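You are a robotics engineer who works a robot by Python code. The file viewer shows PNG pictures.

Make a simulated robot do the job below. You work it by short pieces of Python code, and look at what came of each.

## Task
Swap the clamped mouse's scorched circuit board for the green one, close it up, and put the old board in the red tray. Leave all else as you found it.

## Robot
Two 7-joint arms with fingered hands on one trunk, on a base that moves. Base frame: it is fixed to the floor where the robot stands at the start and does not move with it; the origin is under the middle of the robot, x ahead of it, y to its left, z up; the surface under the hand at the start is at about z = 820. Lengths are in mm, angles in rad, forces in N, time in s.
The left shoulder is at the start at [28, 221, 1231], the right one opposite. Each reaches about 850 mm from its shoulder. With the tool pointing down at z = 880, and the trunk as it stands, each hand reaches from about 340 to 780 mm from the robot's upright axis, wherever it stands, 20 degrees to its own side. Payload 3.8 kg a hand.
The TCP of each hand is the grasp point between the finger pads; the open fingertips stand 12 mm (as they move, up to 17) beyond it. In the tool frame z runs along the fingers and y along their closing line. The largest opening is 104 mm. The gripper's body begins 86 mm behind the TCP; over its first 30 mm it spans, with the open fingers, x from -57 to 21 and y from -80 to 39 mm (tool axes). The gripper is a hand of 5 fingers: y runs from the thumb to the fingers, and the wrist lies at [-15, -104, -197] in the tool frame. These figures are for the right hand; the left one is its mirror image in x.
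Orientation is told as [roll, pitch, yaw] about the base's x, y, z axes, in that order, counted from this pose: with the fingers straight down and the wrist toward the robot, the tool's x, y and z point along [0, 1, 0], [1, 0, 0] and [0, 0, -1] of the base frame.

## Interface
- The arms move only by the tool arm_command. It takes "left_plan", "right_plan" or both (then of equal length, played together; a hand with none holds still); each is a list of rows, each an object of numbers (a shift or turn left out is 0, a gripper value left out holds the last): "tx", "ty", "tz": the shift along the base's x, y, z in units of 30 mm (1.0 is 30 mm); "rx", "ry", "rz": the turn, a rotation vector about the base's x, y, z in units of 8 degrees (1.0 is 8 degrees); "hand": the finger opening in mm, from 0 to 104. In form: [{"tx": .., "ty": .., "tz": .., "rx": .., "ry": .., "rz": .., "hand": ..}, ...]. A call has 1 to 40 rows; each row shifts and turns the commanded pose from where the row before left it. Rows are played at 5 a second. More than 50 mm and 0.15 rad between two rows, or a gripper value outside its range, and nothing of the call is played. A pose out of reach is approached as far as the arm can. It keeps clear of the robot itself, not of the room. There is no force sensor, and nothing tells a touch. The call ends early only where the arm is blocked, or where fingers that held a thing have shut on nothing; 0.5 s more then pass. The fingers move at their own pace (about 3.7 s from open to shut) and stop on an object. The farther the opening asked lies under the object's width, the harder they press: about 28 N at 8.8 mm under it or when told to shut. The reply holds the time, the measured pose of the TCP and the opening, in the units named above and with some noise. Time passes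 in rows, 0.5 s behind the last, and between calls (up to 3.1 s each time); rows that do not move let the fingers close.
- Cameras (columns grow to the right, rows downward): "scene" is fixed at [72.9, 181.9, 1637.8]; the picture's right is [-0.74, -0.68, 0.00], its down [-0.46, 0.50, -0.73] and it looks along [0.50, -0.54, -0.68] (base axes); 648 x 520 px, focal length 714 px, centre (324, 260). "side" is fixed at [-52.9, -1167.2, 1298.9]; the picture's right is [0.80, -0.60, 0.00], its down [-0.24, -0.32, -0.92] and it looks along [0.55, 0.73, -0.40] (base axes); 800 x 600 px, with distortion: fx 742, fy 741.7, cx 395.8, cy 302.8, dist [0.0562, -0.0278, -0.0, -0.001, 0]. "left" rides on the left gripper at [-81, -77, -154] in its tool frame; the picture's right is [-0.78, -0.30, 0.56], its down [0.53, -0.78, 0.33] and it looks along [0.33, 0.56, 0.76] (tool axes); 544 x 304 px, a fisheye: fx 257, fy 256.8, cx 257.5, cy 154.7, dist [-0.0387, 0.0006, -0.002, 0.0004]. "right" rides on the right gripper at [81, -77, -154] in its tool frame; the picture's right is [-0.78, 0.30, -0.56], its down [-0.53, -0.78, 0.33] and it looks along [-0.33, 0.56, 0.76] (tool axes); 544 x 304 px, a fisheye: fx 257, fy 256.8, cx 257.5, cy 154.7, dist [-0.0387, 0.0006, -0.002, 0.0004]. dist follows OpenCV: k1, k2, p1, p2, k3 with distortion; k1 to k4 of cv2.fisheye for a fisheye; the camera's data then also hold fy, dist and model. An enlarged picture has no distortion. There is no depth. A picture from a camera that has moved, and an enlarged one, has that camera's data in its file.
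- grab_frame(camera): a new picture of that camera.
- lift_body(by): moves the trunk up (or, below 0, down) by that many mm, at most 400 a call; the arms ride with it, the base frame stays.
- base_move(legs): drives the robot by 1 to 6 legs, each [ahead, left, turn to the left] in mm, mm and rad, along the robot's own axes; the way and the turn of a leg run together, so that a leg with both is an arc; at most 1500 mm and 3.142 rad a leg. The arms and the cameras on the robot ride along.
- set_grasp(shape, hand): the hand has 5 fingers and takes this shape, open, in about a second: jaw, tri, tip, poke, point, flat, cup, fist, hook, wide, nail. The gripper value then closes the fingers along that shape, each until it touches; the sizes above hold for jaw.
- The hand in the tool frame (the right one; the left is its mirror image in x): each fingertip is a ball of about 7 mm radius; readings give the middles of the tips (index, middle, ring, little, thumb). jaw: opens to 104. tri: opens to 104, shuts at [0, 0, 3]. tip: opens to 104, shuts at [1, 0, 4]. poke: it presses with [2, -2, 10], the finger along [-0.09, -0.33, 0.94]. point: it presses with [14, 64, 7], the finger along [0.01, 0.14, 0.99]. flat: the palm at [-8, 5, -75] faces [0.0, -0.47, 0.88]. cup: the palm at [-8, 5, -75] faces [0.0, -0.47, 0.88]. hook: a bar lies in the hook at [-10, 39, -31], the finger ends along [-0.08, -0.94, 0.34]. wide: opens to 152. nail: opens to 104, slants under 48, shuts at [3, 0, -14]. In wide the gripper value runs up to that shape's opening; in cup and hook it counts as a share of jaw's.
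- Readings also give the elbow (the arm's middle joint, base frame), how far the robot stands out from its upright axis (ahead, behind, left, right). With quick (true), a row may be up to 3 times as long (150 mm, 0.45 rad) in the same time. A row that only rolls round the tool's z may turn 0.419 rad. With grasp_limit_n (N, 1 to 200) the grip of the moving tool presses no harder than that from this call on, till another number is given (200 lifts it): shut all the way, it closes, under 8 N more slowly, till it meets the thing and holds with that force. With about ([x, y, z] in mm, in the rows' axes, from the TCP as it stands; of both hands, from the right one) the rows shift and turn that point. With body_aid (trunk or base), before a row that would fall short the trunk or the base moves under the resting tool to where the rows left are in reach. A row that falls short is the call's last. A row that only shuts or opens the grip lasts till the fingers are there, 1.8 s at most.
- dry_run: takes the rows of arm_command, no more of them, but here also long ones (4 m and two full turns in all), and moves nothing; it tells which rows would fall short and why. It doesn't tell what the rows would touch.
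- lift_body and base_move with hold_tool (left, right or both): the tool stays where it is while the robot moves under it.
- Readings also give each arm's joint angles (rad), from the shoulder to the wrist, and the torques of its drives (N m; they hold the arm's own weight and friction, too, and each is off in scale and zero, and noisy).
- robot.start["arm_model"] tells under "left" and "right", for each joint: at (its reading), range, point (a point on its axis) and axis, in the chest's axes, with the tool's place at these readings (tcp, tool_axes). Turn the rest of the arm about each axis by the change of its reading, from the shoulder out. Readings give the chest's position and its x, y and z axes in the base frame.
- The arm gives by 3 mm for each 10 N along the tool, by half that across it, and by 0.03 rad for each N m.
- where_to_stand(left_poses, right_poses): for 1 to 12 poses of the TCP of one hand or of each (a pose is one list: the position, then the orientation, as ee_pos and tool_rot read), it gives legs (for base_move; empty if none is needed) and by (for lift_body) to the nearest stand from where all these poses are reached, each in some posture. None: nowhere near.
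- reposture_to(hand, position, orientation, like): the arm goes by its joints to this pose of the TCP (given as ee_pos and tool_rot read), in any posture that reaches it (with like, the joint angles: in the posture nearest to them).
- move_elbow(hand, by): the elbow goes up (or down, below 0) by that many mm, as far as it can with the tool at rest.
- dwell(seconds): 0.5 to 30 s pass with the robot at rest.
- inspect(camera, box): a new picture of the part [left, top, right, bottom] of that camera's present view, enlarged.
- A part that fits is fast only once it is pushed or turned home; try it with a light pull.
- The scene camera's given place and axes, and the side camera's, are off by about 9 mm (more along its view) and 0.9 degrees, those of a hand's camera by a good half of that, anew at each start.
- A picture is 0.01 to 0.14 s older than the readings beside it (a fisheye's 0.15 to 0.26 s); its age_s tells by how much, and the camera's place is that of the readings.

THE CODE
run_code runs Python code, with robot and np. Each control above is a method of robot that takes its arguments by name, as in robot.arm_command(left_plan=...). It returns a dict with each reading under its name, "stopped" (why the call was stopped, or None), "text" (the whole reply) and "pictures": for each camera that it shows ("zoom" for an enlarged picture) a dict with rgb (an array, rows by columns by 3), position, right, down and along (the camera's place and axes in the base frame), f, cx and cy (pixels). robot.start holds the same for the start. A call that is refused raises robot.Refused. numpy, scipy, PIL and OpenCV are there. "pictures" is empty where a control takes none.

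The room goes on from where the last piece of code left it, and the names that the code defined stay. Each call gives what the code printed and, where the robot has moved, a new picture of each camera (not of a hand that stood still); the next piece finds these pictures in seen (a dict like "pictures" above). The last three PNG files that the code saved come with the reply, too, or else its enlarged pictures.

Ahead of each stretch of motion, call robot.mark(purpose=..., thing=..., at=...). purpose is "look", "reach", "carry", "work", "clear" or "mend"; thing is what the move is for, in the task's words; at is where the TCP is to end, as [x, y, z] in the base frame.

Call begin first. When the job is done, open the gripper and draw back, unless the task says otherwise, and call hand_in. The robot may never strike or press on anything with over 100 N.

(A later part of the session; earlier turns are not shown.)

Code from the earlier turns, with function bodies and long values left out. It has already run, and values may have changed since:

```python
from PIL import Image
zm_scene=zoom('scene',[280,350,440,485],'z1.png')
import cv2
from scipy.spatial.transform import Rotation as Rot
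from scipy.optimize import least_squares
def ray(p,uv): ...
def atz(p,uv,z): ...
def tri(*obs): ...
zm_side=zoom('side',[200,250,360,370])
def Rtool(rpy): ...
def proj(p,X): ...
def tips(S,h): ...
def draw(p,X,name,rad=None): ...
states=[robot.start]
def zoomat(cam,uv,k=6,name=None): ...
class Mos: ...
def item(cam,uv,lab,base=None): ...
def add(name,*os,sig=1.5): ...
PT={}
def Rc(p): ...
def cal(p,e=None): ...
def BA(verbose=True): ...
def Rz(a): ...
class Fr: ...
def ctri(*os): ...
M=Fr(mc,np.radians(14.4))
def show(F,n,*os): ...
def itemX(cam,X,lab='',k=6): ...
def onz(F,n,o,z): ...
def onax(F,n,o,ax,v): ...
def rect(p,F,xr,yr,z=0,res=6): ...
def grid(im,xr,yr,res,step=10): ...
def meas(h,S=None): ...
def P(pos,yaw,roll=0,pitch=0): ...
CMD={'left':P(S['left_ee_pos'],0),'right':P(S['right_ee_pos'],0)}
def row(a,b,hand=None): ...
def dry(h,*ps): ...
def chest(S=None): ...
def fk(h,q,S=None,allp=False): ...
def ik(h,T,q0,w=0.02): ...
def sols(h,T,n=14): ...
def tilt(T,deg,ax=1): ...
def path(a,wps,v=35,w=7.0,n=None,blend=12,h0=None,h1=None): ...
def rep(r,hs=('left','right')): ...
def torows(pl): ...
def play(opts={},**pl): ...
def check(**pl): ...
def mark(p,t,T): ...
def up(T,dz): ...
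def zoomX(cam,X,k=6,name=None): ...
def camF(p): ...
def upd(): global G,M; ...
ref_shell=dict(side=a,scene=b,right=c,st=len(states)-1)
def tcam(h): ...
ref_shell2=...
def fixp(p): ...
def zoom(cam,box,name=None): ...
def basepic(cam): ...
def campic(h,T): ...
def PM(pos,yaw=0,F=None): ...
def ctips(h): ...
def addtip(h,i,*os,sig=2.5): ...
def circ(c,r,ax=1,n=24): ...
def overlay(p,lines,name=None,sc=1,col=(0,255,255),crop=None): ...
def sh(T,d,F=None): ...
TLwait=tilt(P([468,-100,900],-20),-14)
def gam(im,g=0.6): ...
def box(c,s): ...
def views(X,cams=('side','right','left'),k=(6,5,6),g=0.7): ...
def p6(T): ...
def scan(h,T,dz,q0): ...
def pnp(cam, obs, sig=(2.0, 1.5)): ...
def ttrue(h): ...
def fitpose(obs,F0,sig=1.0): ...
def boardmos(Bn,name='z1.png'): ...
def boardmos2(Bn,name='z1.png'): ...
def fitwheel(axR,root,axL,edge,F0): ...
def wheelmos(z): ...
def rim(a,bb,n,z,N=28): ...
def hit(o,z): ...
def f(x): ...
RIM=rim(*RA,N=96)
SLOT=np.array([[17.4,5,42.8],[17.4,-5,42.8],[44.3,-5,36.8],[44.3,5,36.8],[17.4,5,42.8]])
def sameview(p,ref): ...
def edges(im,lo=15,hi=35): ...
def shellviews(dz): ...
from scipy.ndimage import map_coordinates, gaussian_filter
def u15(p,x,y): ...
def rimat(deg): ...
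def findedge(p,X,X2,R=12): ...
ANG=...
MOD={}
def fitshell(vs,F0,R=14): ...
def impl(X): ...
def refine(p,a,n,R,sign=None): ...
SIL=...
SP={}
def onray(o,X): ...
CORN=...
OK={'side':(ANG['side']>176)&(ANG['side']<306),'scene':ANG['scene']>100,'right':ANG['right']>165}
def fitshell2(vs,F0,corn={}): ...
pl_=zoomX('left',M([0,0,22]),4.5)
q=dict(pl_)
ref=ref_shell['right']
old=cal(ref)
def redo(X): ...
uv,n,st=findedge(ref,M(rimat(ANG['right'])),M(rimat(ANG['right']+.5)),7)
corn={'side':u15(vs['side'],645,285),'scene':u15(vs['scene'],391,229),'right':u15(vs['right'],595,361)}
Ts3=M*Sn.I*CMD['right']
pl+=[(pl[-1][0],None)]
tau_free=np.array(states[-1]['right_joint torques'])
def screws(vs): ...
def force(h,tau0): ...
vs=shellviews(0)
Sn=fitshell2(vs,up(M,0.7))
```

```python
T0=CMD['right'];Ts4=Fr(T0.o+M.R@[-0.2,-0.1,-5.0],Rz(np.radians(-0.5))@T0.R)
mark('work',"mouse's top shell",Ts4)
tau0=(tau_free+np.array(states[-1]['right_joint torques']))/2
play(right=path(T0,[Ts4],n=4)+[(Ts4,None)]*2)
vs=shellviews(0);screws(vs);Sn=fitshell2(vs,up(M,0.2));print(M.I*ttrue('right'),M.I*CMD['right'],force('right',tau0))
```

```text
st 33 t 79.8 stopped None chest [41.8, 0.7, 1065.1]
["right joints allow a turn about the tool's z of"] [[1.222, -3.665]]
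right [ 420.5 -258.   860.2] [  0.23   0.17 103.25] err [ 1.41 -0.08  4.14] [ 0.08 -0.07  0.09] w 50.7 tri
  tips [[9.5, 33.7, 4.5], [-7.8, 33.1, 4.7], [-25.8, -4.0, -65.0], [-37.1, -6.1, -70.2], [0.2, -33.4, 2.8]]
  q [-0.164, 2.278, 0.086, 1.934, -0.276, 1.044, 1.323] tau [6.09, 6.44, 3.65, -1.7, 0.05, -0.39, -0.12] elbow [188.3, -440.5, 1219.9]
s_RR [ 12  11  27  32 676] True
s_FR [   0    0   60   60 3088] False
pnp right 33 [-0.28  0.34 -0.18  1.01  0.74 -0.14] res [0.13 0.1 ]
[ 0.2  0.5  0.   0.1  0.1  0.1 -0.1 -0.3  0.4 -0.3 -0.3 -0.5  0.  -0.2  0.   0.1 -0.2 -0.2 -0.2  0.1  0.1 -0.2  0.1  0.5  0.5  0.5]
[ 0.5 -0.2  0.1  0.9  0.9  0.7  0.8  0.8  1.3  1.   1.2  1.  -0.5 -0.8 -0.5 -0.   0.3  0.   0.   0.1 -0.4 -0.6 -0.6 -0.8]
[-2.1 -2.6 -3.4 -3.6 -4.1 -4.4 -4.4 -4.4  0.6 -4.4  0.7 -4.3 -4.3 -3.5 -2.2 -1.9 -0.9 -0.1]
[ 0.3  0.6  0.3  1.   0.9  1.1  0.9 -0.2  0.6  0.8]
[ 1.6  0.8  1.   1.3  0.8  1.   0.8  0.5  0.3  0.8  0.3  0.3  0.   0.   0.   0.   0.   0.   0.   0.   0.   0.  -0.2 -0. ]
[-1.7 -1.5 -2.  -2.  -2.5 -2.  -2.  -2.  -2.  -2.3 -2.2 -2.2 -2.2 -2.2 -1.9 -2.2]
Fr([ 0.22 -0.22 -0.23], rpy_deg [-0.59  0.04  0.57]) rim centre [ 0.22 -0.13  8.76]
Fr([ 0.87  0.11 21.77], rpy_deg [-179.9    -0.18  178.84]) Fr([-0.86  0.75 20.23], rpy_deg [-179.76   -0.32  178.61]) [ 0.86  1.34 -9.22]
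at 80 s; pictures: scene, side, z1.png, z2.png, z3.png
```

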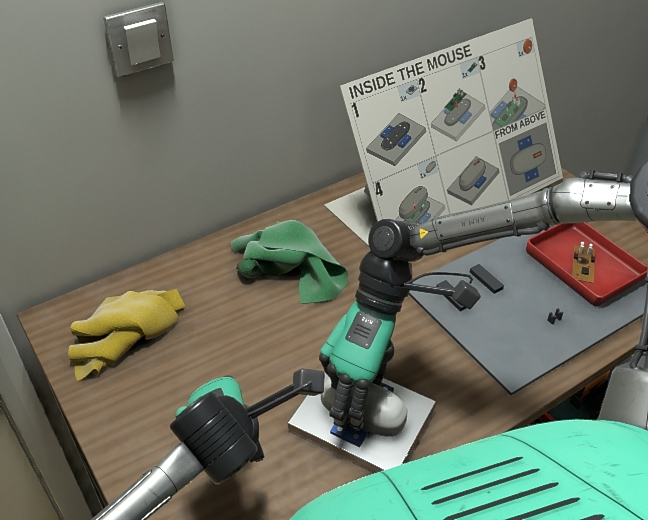

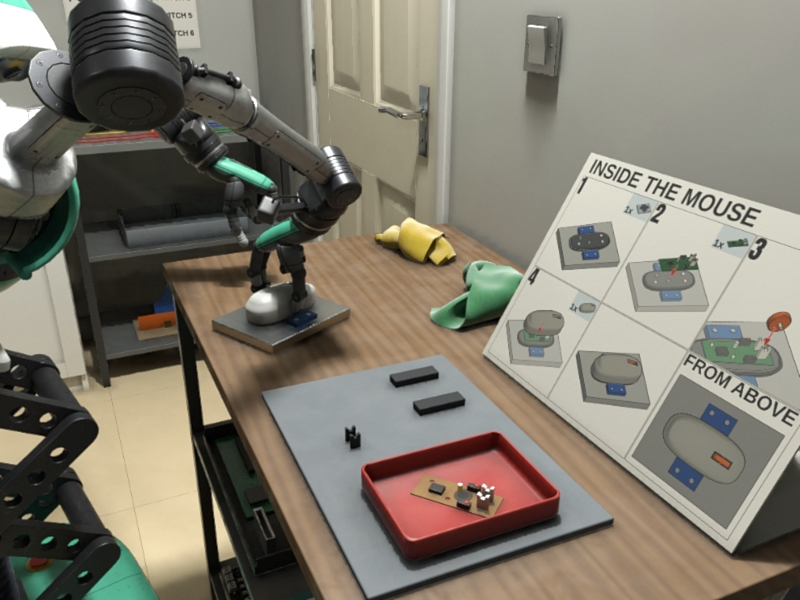

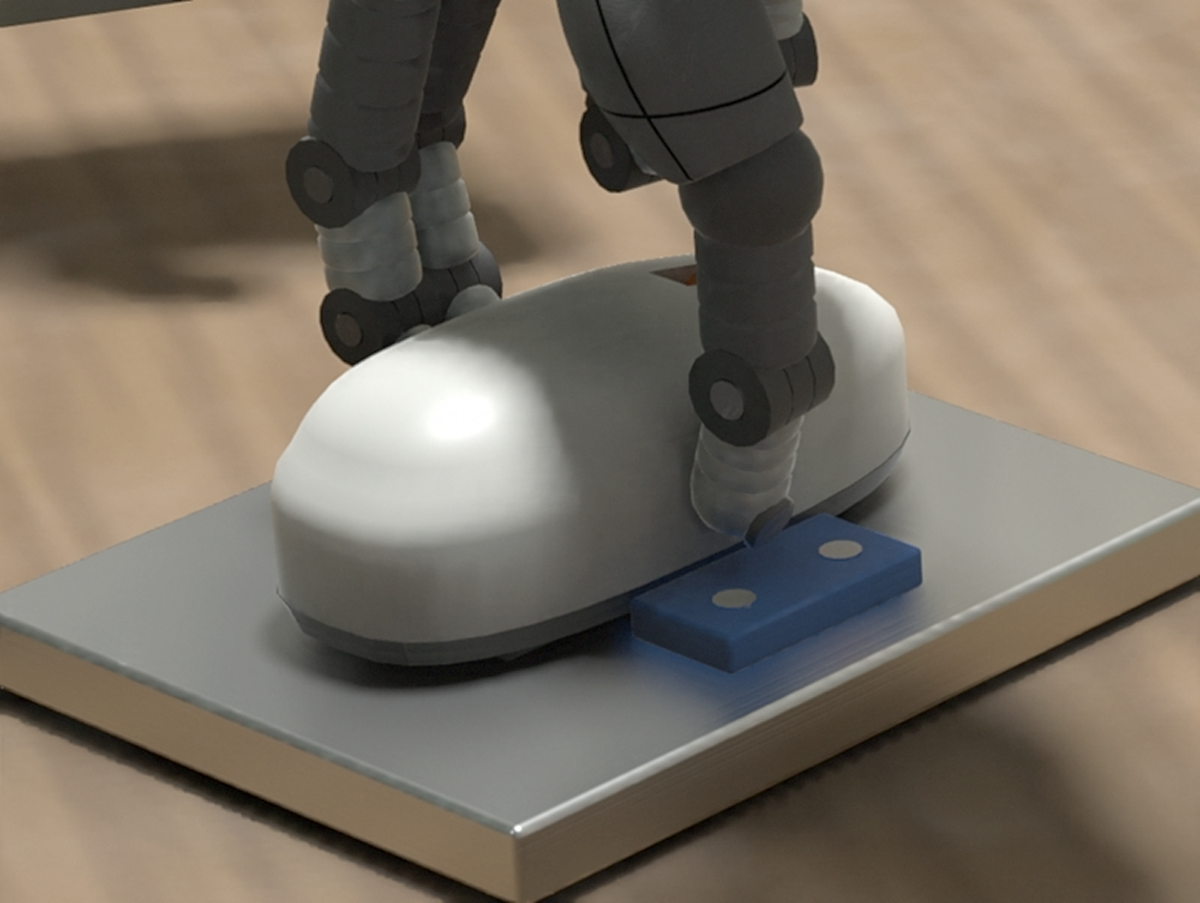

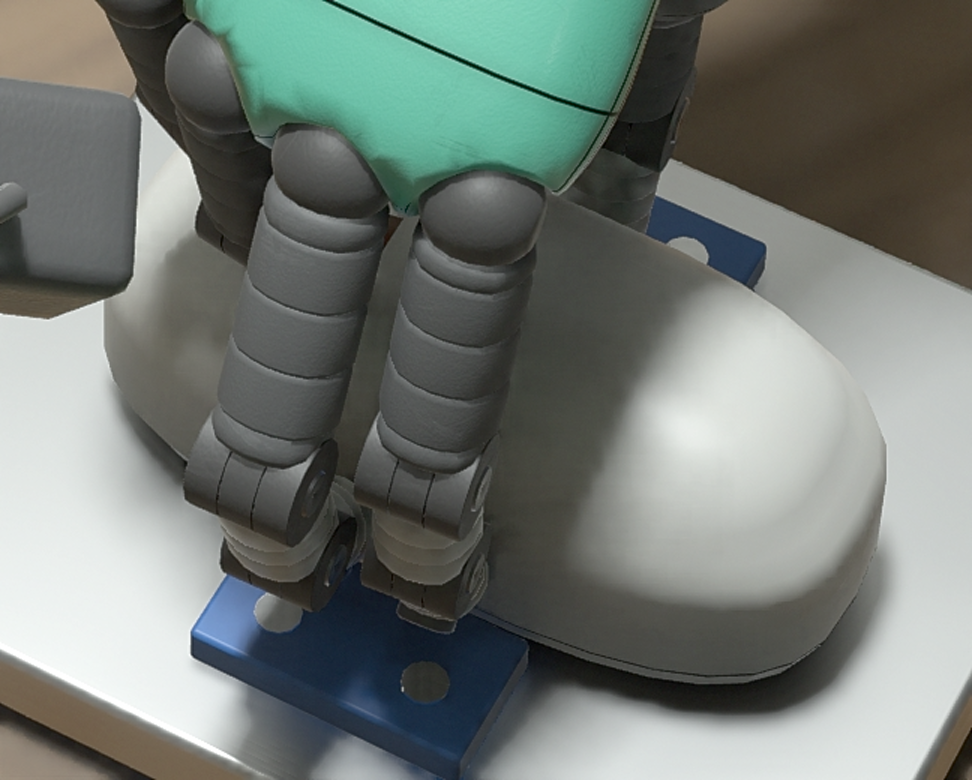

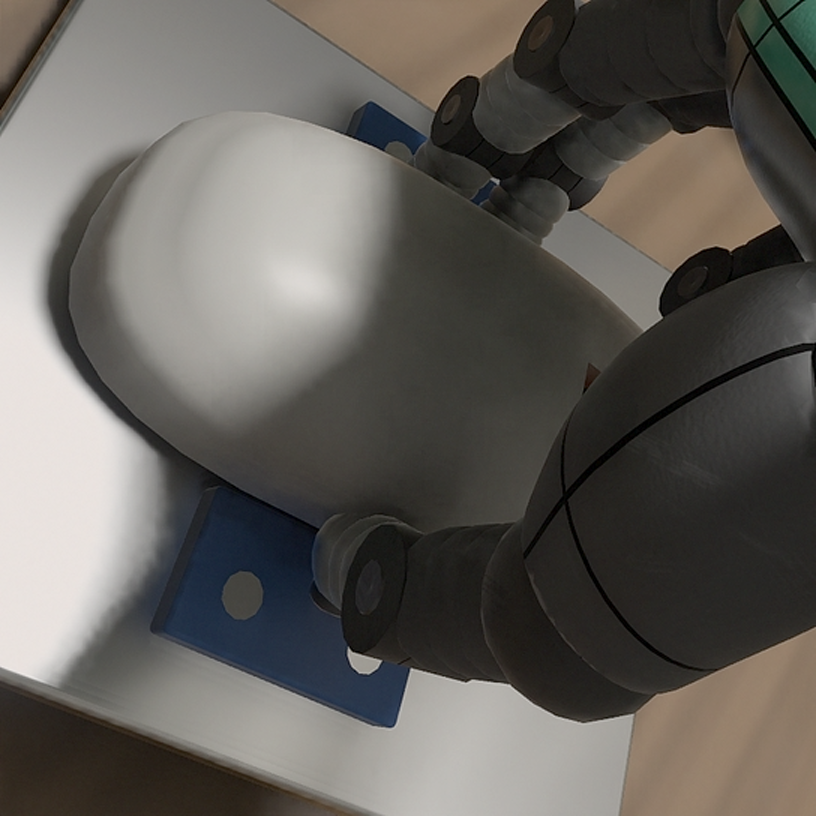

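```python
print('at removal:');fitshell2({c:ref_shell2[c] for c in('side','scene')},up(M,13.5))
print('gripped, seated:');fitshell2({c:ref_shell[c] for c in('side','scene')},M)
Ts5=up(Ts4,5.8)
mark('work',"mouse's top shell",Ts5)
play(right=path(Ts4,[Ts5],n=4)+[(Ts5,None)]*2)
vs=shellviews(0);screws(vs);Sn=fitshell2(vs,up(M,0.6));print(M.I*ttrue('right'),M.I*CMD['right'],force('right',tau0))
```

```text
at removal:
[-1.  -0.  -0.  -0.  -0.3 -0.  -0.   0.2  0.2 -0.5 -0.5 -0.3 -0.  -0.3  0.2  0.2 -0.  -0.  -0.   0.2  0.7  0.5  0.2 -3.3]
[ 0.8  0.   0.5 -0.  -0.  -0.3 -0.  -0.   0.7  0.5  0.2  0.5 -1.3 -1.1 -0.8 -0.3 -0.1 -0.8  0.5  0.5  0.2 -0.2 -0.2  1.8]
[ 2.   2.2  1.5  1.5  1.2  0.5  0.7  0.5 -0.   0.2 -0.5 -0.8 -0.3 -0.8 -0.3  0.2 -0.5  0.5]
[-0.2 -0.5 -1.   0.2 -0.8 -0.3  0.2 -0.  -0.4 -0.5 -0.2]
Fr([ 0.65 -1.65 14.11], rpy_deg [ 0.25 -0.49 -0.24]) rim centre [ 0.58 -1.69 23.11]
gripped, seated:
[ 1.3  1.5  1.   1.3  1.   1.   0.5  0.2  0.5 -0.  -0.3 -0.  -0.  -0.5 -0.  -0.  -0.5 -0.3 -0.5 -0.3 -0.3 -0.5 -0.1  0.2  0.4  0.2]
[-0.8 -1.3 -1.5 -0.2 -0.5 -0.5 -0.2  0.   1.   1.   1.   4.  -0.5 -0.5 -0.5  0.   0.   0.   0.   0.3  0.   0.1 -0.4  0.1]
[ 0.4  0.2 -0.1 -0.3 -0.6 -1.1 -1.1 -1.5 -1.5 -1.5 -2.3 -1.5 -1.2 -1.2 -0.2  0.3  0.1  0.9]
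[ 1.9  1.9  1.9  2.9  0.8  1.1  0.8 -0.4 -0.1  0.1]
Fr([ 0.13  0.01 -0.28], rpy_deg [-0.65 -0.17 -0.39]) rim centre [0.1  0.11 8.72]
st 34 t 81.1 stopped None chest [42.6, -0.7, 1066.0]
["right joints allow a turn about the tool's z of"] [[1.222, -3.665]]
right [ 420.  -259.1  860.2] [  0.29   0.17 103.42] err [ 0.91 -1.18 -1.66] [ 0.07 -0.01  0.26] w 50.8 tri
  tips [[9.5, 33.7, 4.5], [-8.9, 33.8, 4.1], [-25.8, -4.0, -65.0], [-37.1, -6.1, -70.2], [-0.2, -32.7, 2.8]]
  q [-0.157, 2.279, 0.084, 1.936, -0.276, 1.047, 1.325] tau [9.14, 6.28, 6.17, -3.77, 0.74, 0.09, 0.0] elbow [184.8, -443.6, 1219.0]
s_RR [ 18  10  27  32 663] True
s_FR [ 20  22  39  20 320] True
pnp right 34 [ 0.17 -0.39 -0.24 -0.45  0.58  0.68] res [ 0.61  3.89 -0.73 -3.58]
[ 2.7  2.2  2.   2.2  1.5  1.2  1.2  0.5  1.3  0.5 -0.2 -0.2 -0.2 -0.5 -0.2 -0.2 -0.7 -0.5 -0.7 -0.5 -0.5 -0.7 -0.   0.2  0.5 -0. ]
[-3.9 -3.9 -3.9 -2.9 -2.9 -2.6 -2.4 -1.9 -1.2 -0.7 -0.2  0.1 -1.2 -1.5 -1.  -0.4 -0.2 -0.2  1.3  1.6  1.3  0.6  0.6  0.9]
[ 0.8  0.5  0.   0.  -0.  -0.8 -0.3 -0.5 -0.6 -0.6 -1.1 -0.1  0.2  0.7  1.7  2.2  2.4  2.9]
[ 2.9  3.1  3.4  4.1  0.1 -0.4 -0.4 -2.5 -1.5 -1.2]
[-0.8 -1.1 -1.1 -0.6 -0.6 -0.4 -0.3 -0.8 -0.6  0.2 -0.5 -0.3 -0.5 -0.5 -0.5 -0.2 -0.2  0.   0.   0.3  0.3  0.5  0.5  0.7]
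[0.6 0.9 0.4 0.4 0.9 0.9 0.6 0.8 0.8 0.6 2.2 2.2 2.4 2.4 2.7 2.7]
Fr([-0.32  0.36 -0.23], rpy_deg [-0.15 -0.15 -0.27]) rim centre [-0.35  0.38  8.77]
Fr([-0.46  0.18 24.67], rpy_deg [-179.96   -0.36  178.88]) Fr([-0.86  0.75 26.03], rpy_deg [-179.76   -0.32  178.61]) [ 0.78 -0.44  1.88]
at 81 s; pictures: scene, side, z1.png, z2.png, z3.png
```

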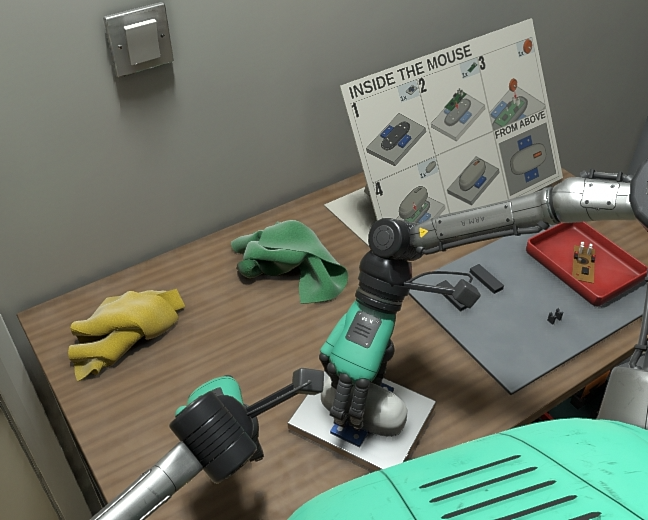

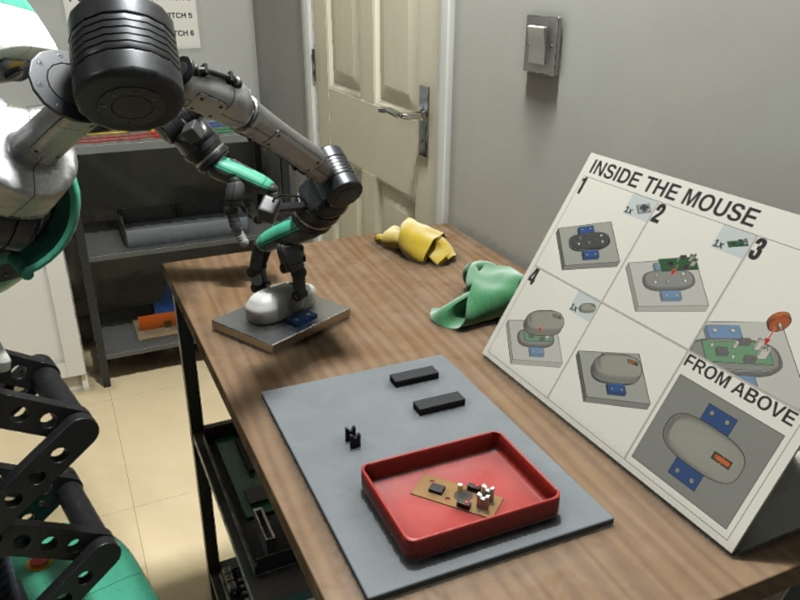

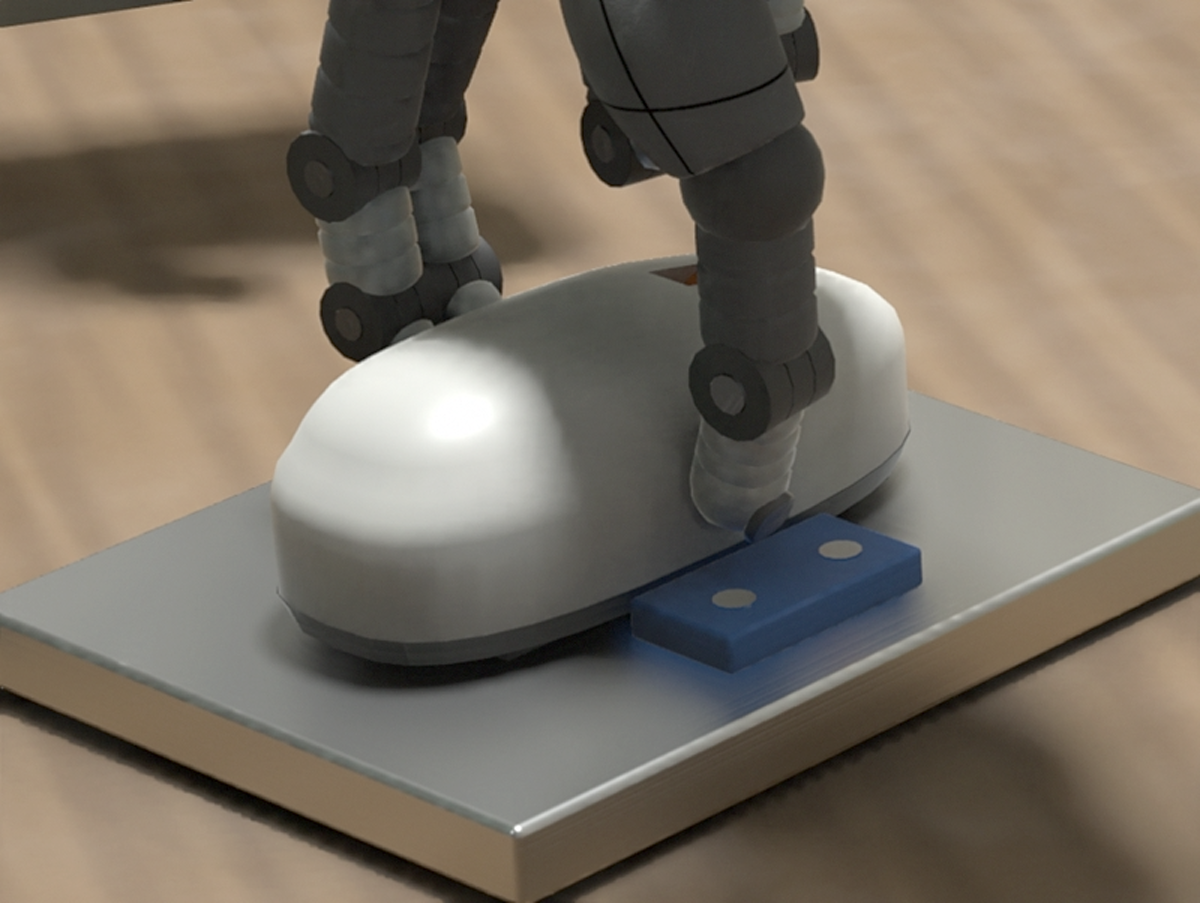

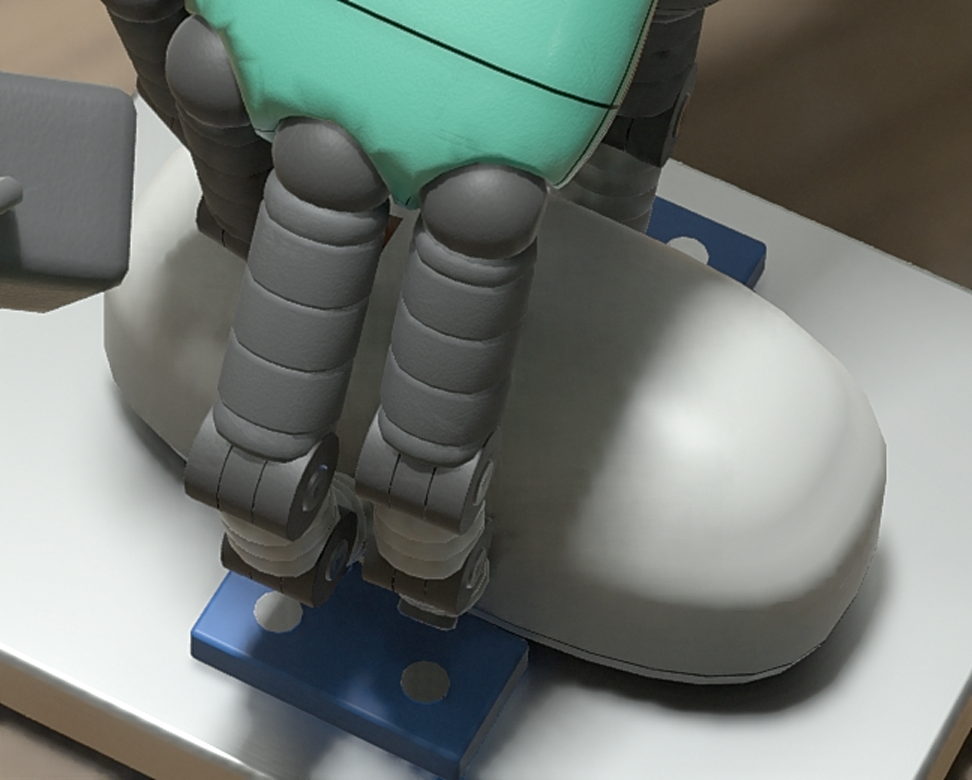

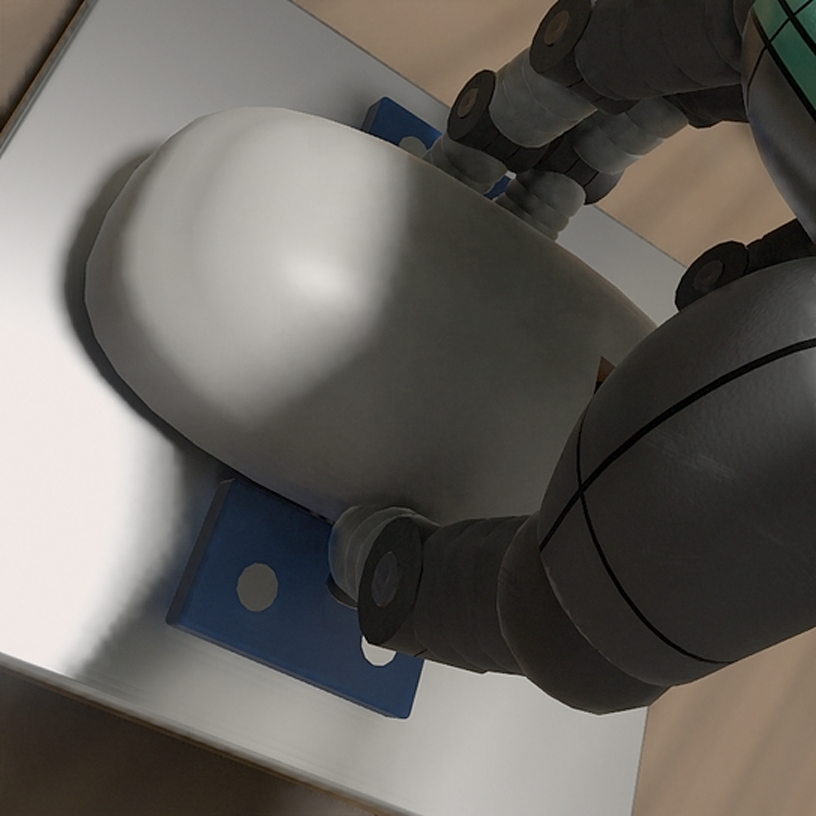

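```python
prev=vs
Ts6=up(Ts5,1.1)
mark('work',"mouse's top shell",Ts6)
play(right=[(Ts6,None)]*3)
vs=shellviews(0);print(force('right',tau0))
for c in('side','scene'):
    a=[findedge(v[c],M(MOD[c]),M(MOD[c]+rimat(ANG[c]+.5)-rimat(ANG[c])),8) for v in(prev,vs)]
    print(c,((a[1][0]-a[0][0])*a[0][1]).sum(1)[OK[c]])
```

```text
st 35 t 81.9 stopped None chest [42.7, -0.8, 1066.0]
["right joints allow a turn about the tool's z of"] [[1.222, -3.665]]
right [ 419.9 -259.3  860.6] [  0.46   0.17 103.36] err [ 0.81 -1.38 -2.36] [0.03 0.15 0.2 ] w 50.6 tri
  tips [[9.5, 33.7, 4.5], [-8.9, 33.8, 4.1], [-25.8, -4.0, -65.0], [-37.1, -6.1, -70.2], [-0.2, -32.7, 2.8]]
  q [-0.157, 2.279, 0.084, 1.936, -0.276, 1.049, 1.325] tau [9.84, 6.71, 6.82, -4.59, 1.0, 0.03, 0.03] elbow [186.4, -441.3, 1218.3]
[ 1.49 -0.49  4.55]
side [ 0.    0.    0.    0.    0.    0.    0.    0.25  0.    0.    0.    0.    0.    0.    0.    0.   -0.25  0.    0.    0.    0.   -0.25  0.    0.    0.    0.  ]
scene [0.   0.25 0.   0.   0.   0.   0.25 0.   0.   0.   0.   0.   0.   0.   0.   0.   0.   0.  ]
at 82 s; pictures: scene, side, z1.png, z2.png, z3.png
```

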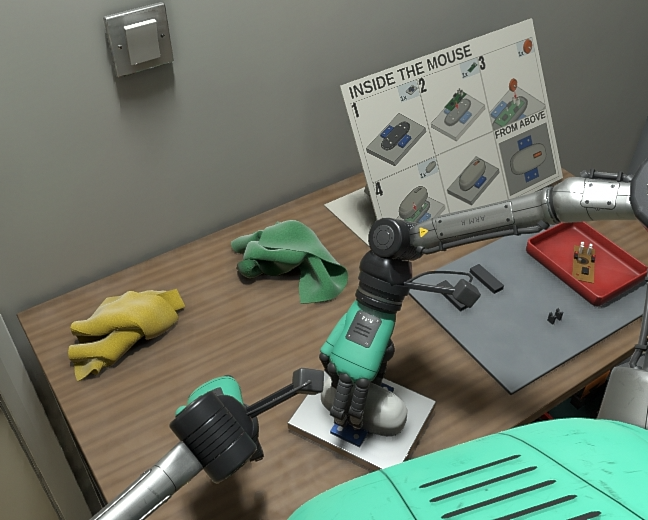

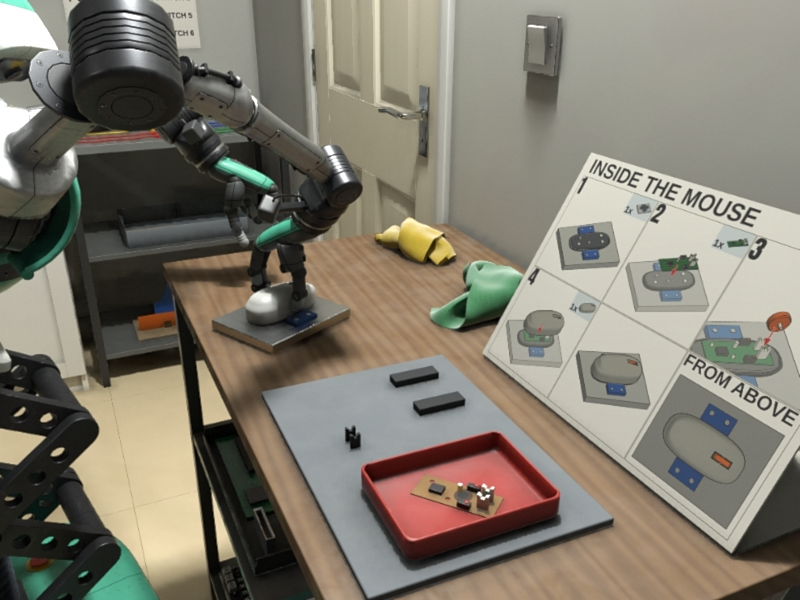

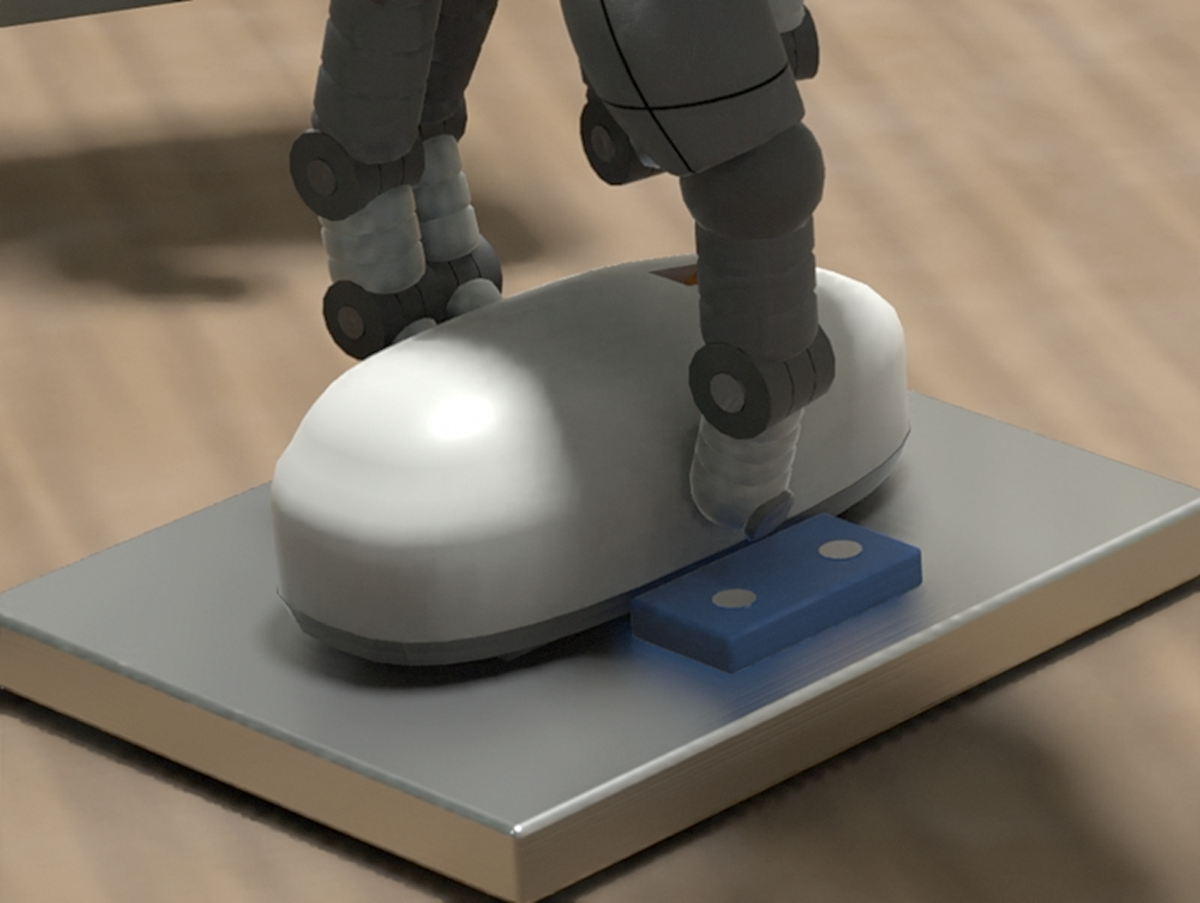

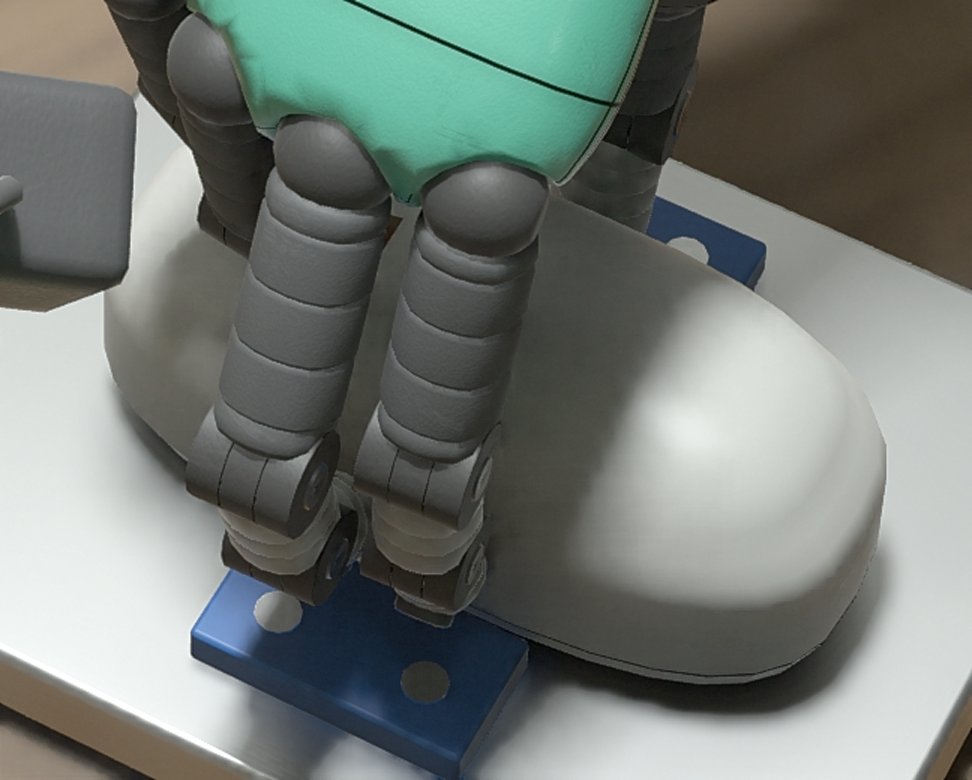

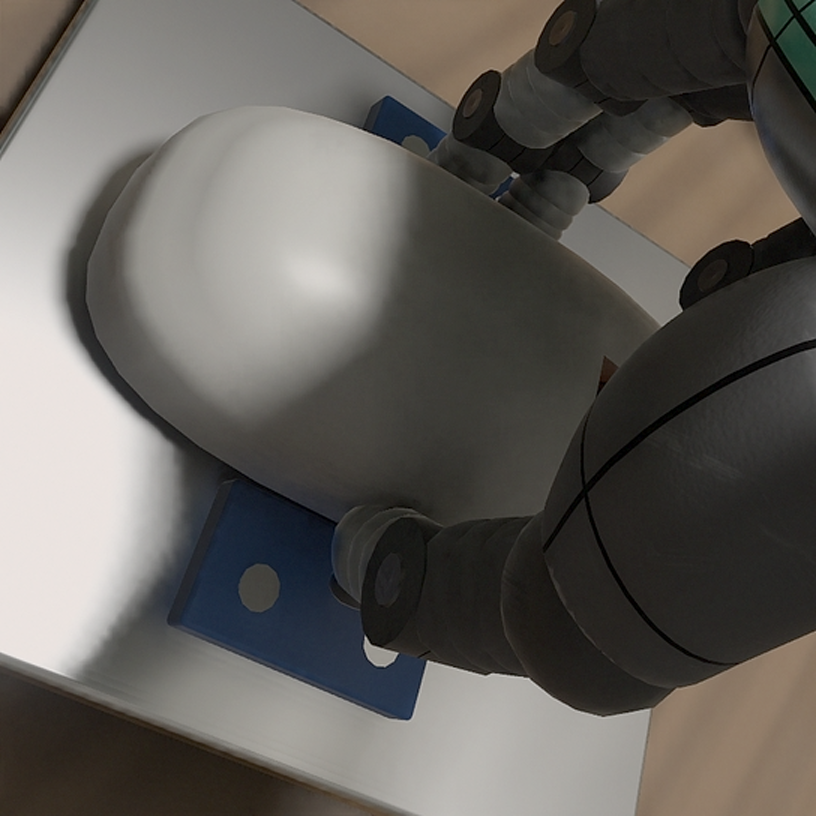

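```python
Tend=P([400,-385,985],85)
mark('clear',"mouse's top shell",Tend)
Tn=up(Ts6,-2.2)
play(right=[(Tn,None),(Tn,78)])
plr=path(Tn,[up(Tn,60),Tend],v=26,w=5,blend=9);plr=[(T,104 if i>=4 else None) for i,(T,_) in enumerate(plr)]
pll=path(CMD['left'],[Fr(TLwait.o+[0,35,60],TLwait.R)],n=len(plr),h1=104)
if check(left=pll,right=plr): play(left=pll,right=plr)
f1=zoom('side',[200,250,360,370]);f2=zoom('scene',[280,350,440,485]);f3=zoom('scene',[400,205,648,400],'z3.png')
Image.fromarray(np.hstack([zm_side['rgb'][120:440,180:640],f1['rgb'][120:440,180:640]])).resize((1380,480)).save('z1.png')
Image.fromarray(np.hstack([zm_scene['rgb'][60:400,140:540],f2['rgb'][60:400,140:540]])).resize((1400,595)).save('z2.png')
```

```text
st 36 t 83.6 stopped None chest [42.5, -0.7, 1066.1]
["right joints allow a turn about the tool's z of"] [[1.222, -3.665]]
right [ 420.4 -259.5  860.1] [  0.29   0.11 103.25] err [ 1.31 -1.58 -0.66] [ 0.13 -0.    0.09] w 79.4 tri
  tips [[8.5, 45.7, 4.9], [-8.3, 46.0, 3.5], [-25.5, -7.2, -58.4], [-35.3, -8.9, -64.4], [0.3, -46.7, 2.6]]
  q [-0.159, 2.279, 0.084, 1.934, -0.276, 1.045, 1.326] tau [8.76, 6.97, 5.51, -2.83, 0.74, 0.21, -0.02] elbow [185.7, -442.4, 1219.7]
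10 rows: every row is in reach
st 37 t 86.2 stopped None chest [42.5, -0.7, 1066.1]
["left joints allow a turn about the tool's z of", "right joints allow a turn about the tool's z of"] [[0.698, -5.76], [1.396, -3.665]]
left [467.7 -66.  958.1] [-13.81   0.11 -20.  ] err [-0.3 -1.  -1.9] [0.22 0.04 0.  ] w 104.1 tip
  tips [[-0.1, 57.4, 2.0], [10.1, -4.2, -48.0], [25.2, -6.0, -54.6], [35.8, -7.8, -62.2], [-0.1, -60.0, 2.4]]
  q [1.941, 0.552, -1.405, 2.04, -1.899, 1.279, -1.859] tau [14.04, 0.13, 8.43, -0.96, -0.68, -0.41, 0.14] elbow [344.3, 350.1, 1089.2]
right [ 404.3 -383.4  985.9] [ 0.11  0.06 84.63] err [4.3 1.6 0.9] [-0.05  0.12 -0.37] w 98.3 tri
  tips [[9.0, 58.7, 2.8], [-7.4, 59.0, 3.4], [-25.2, -6.8, -56.5], [-37.2, -7.7, -62.2], [-0.5, -59.5, 0.7]]
  q [0.391, 2.271, -0.314, 1.765, -0.239, 1.365, 1.466] tau [5.16, 10.57, 5.7, -3.82, 0.74, 0.06, 0.02] elbow [84.1, -450.4, 1240.4]
at 86 s; pictures: scene, right, left, side, z3.png, z1.png, z2.png
```

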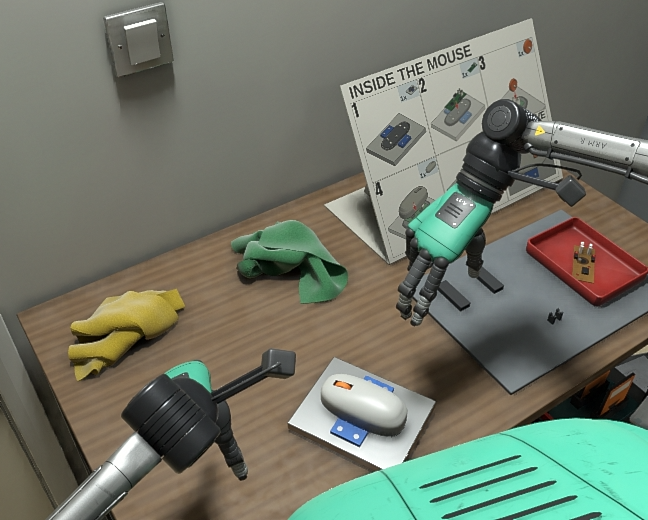

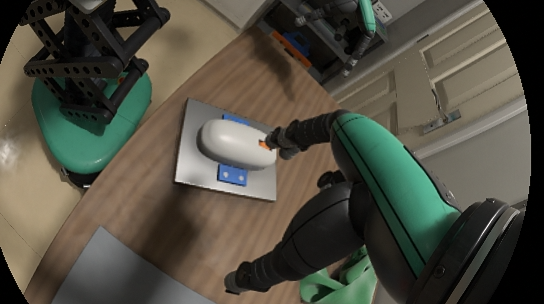

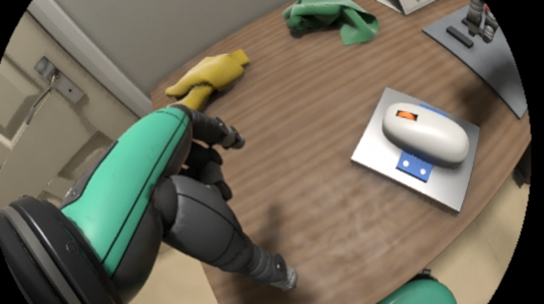

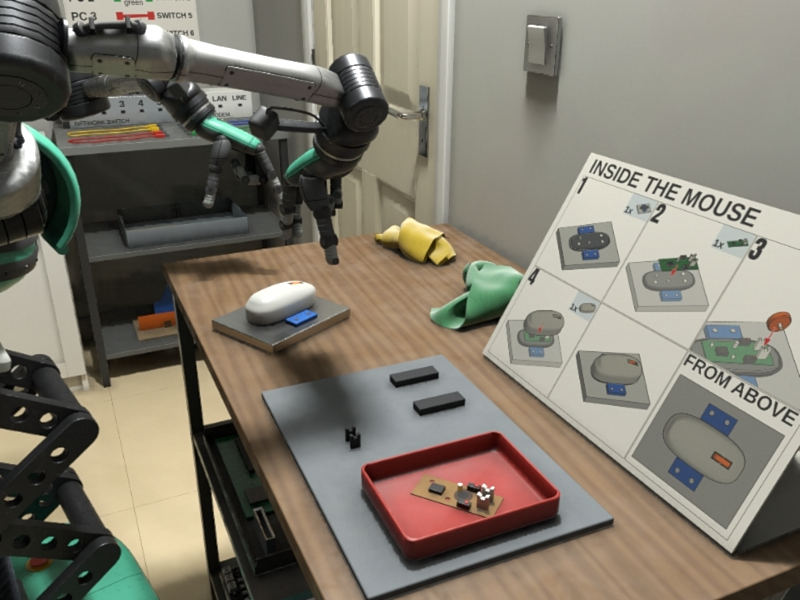

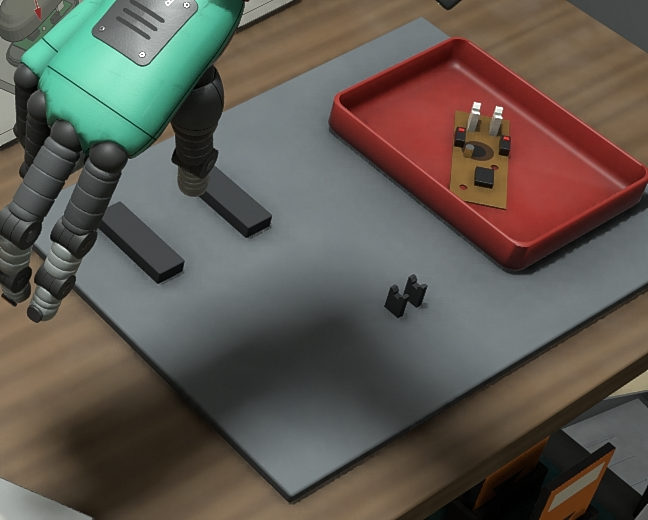

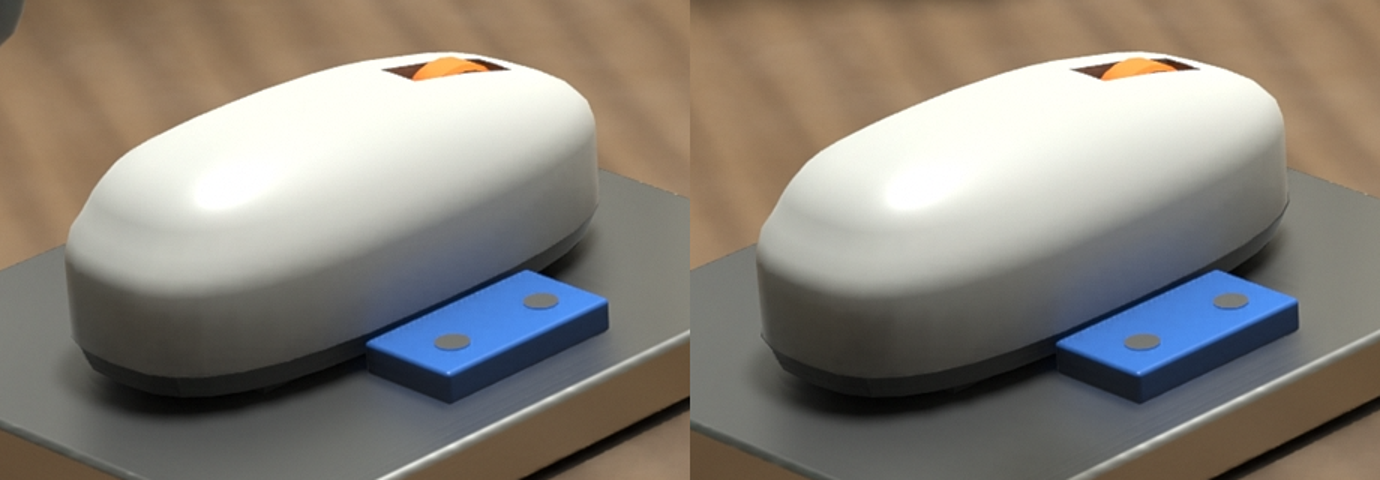

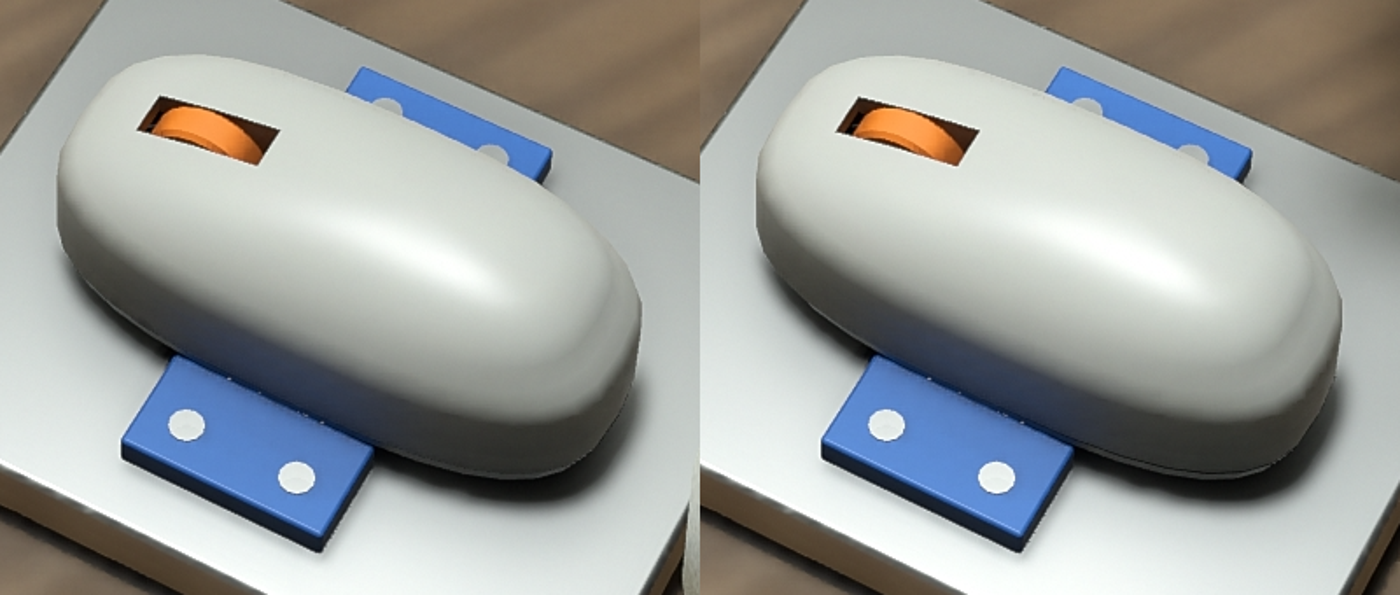

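Request:
hand_in()

```text
Handed in.
```

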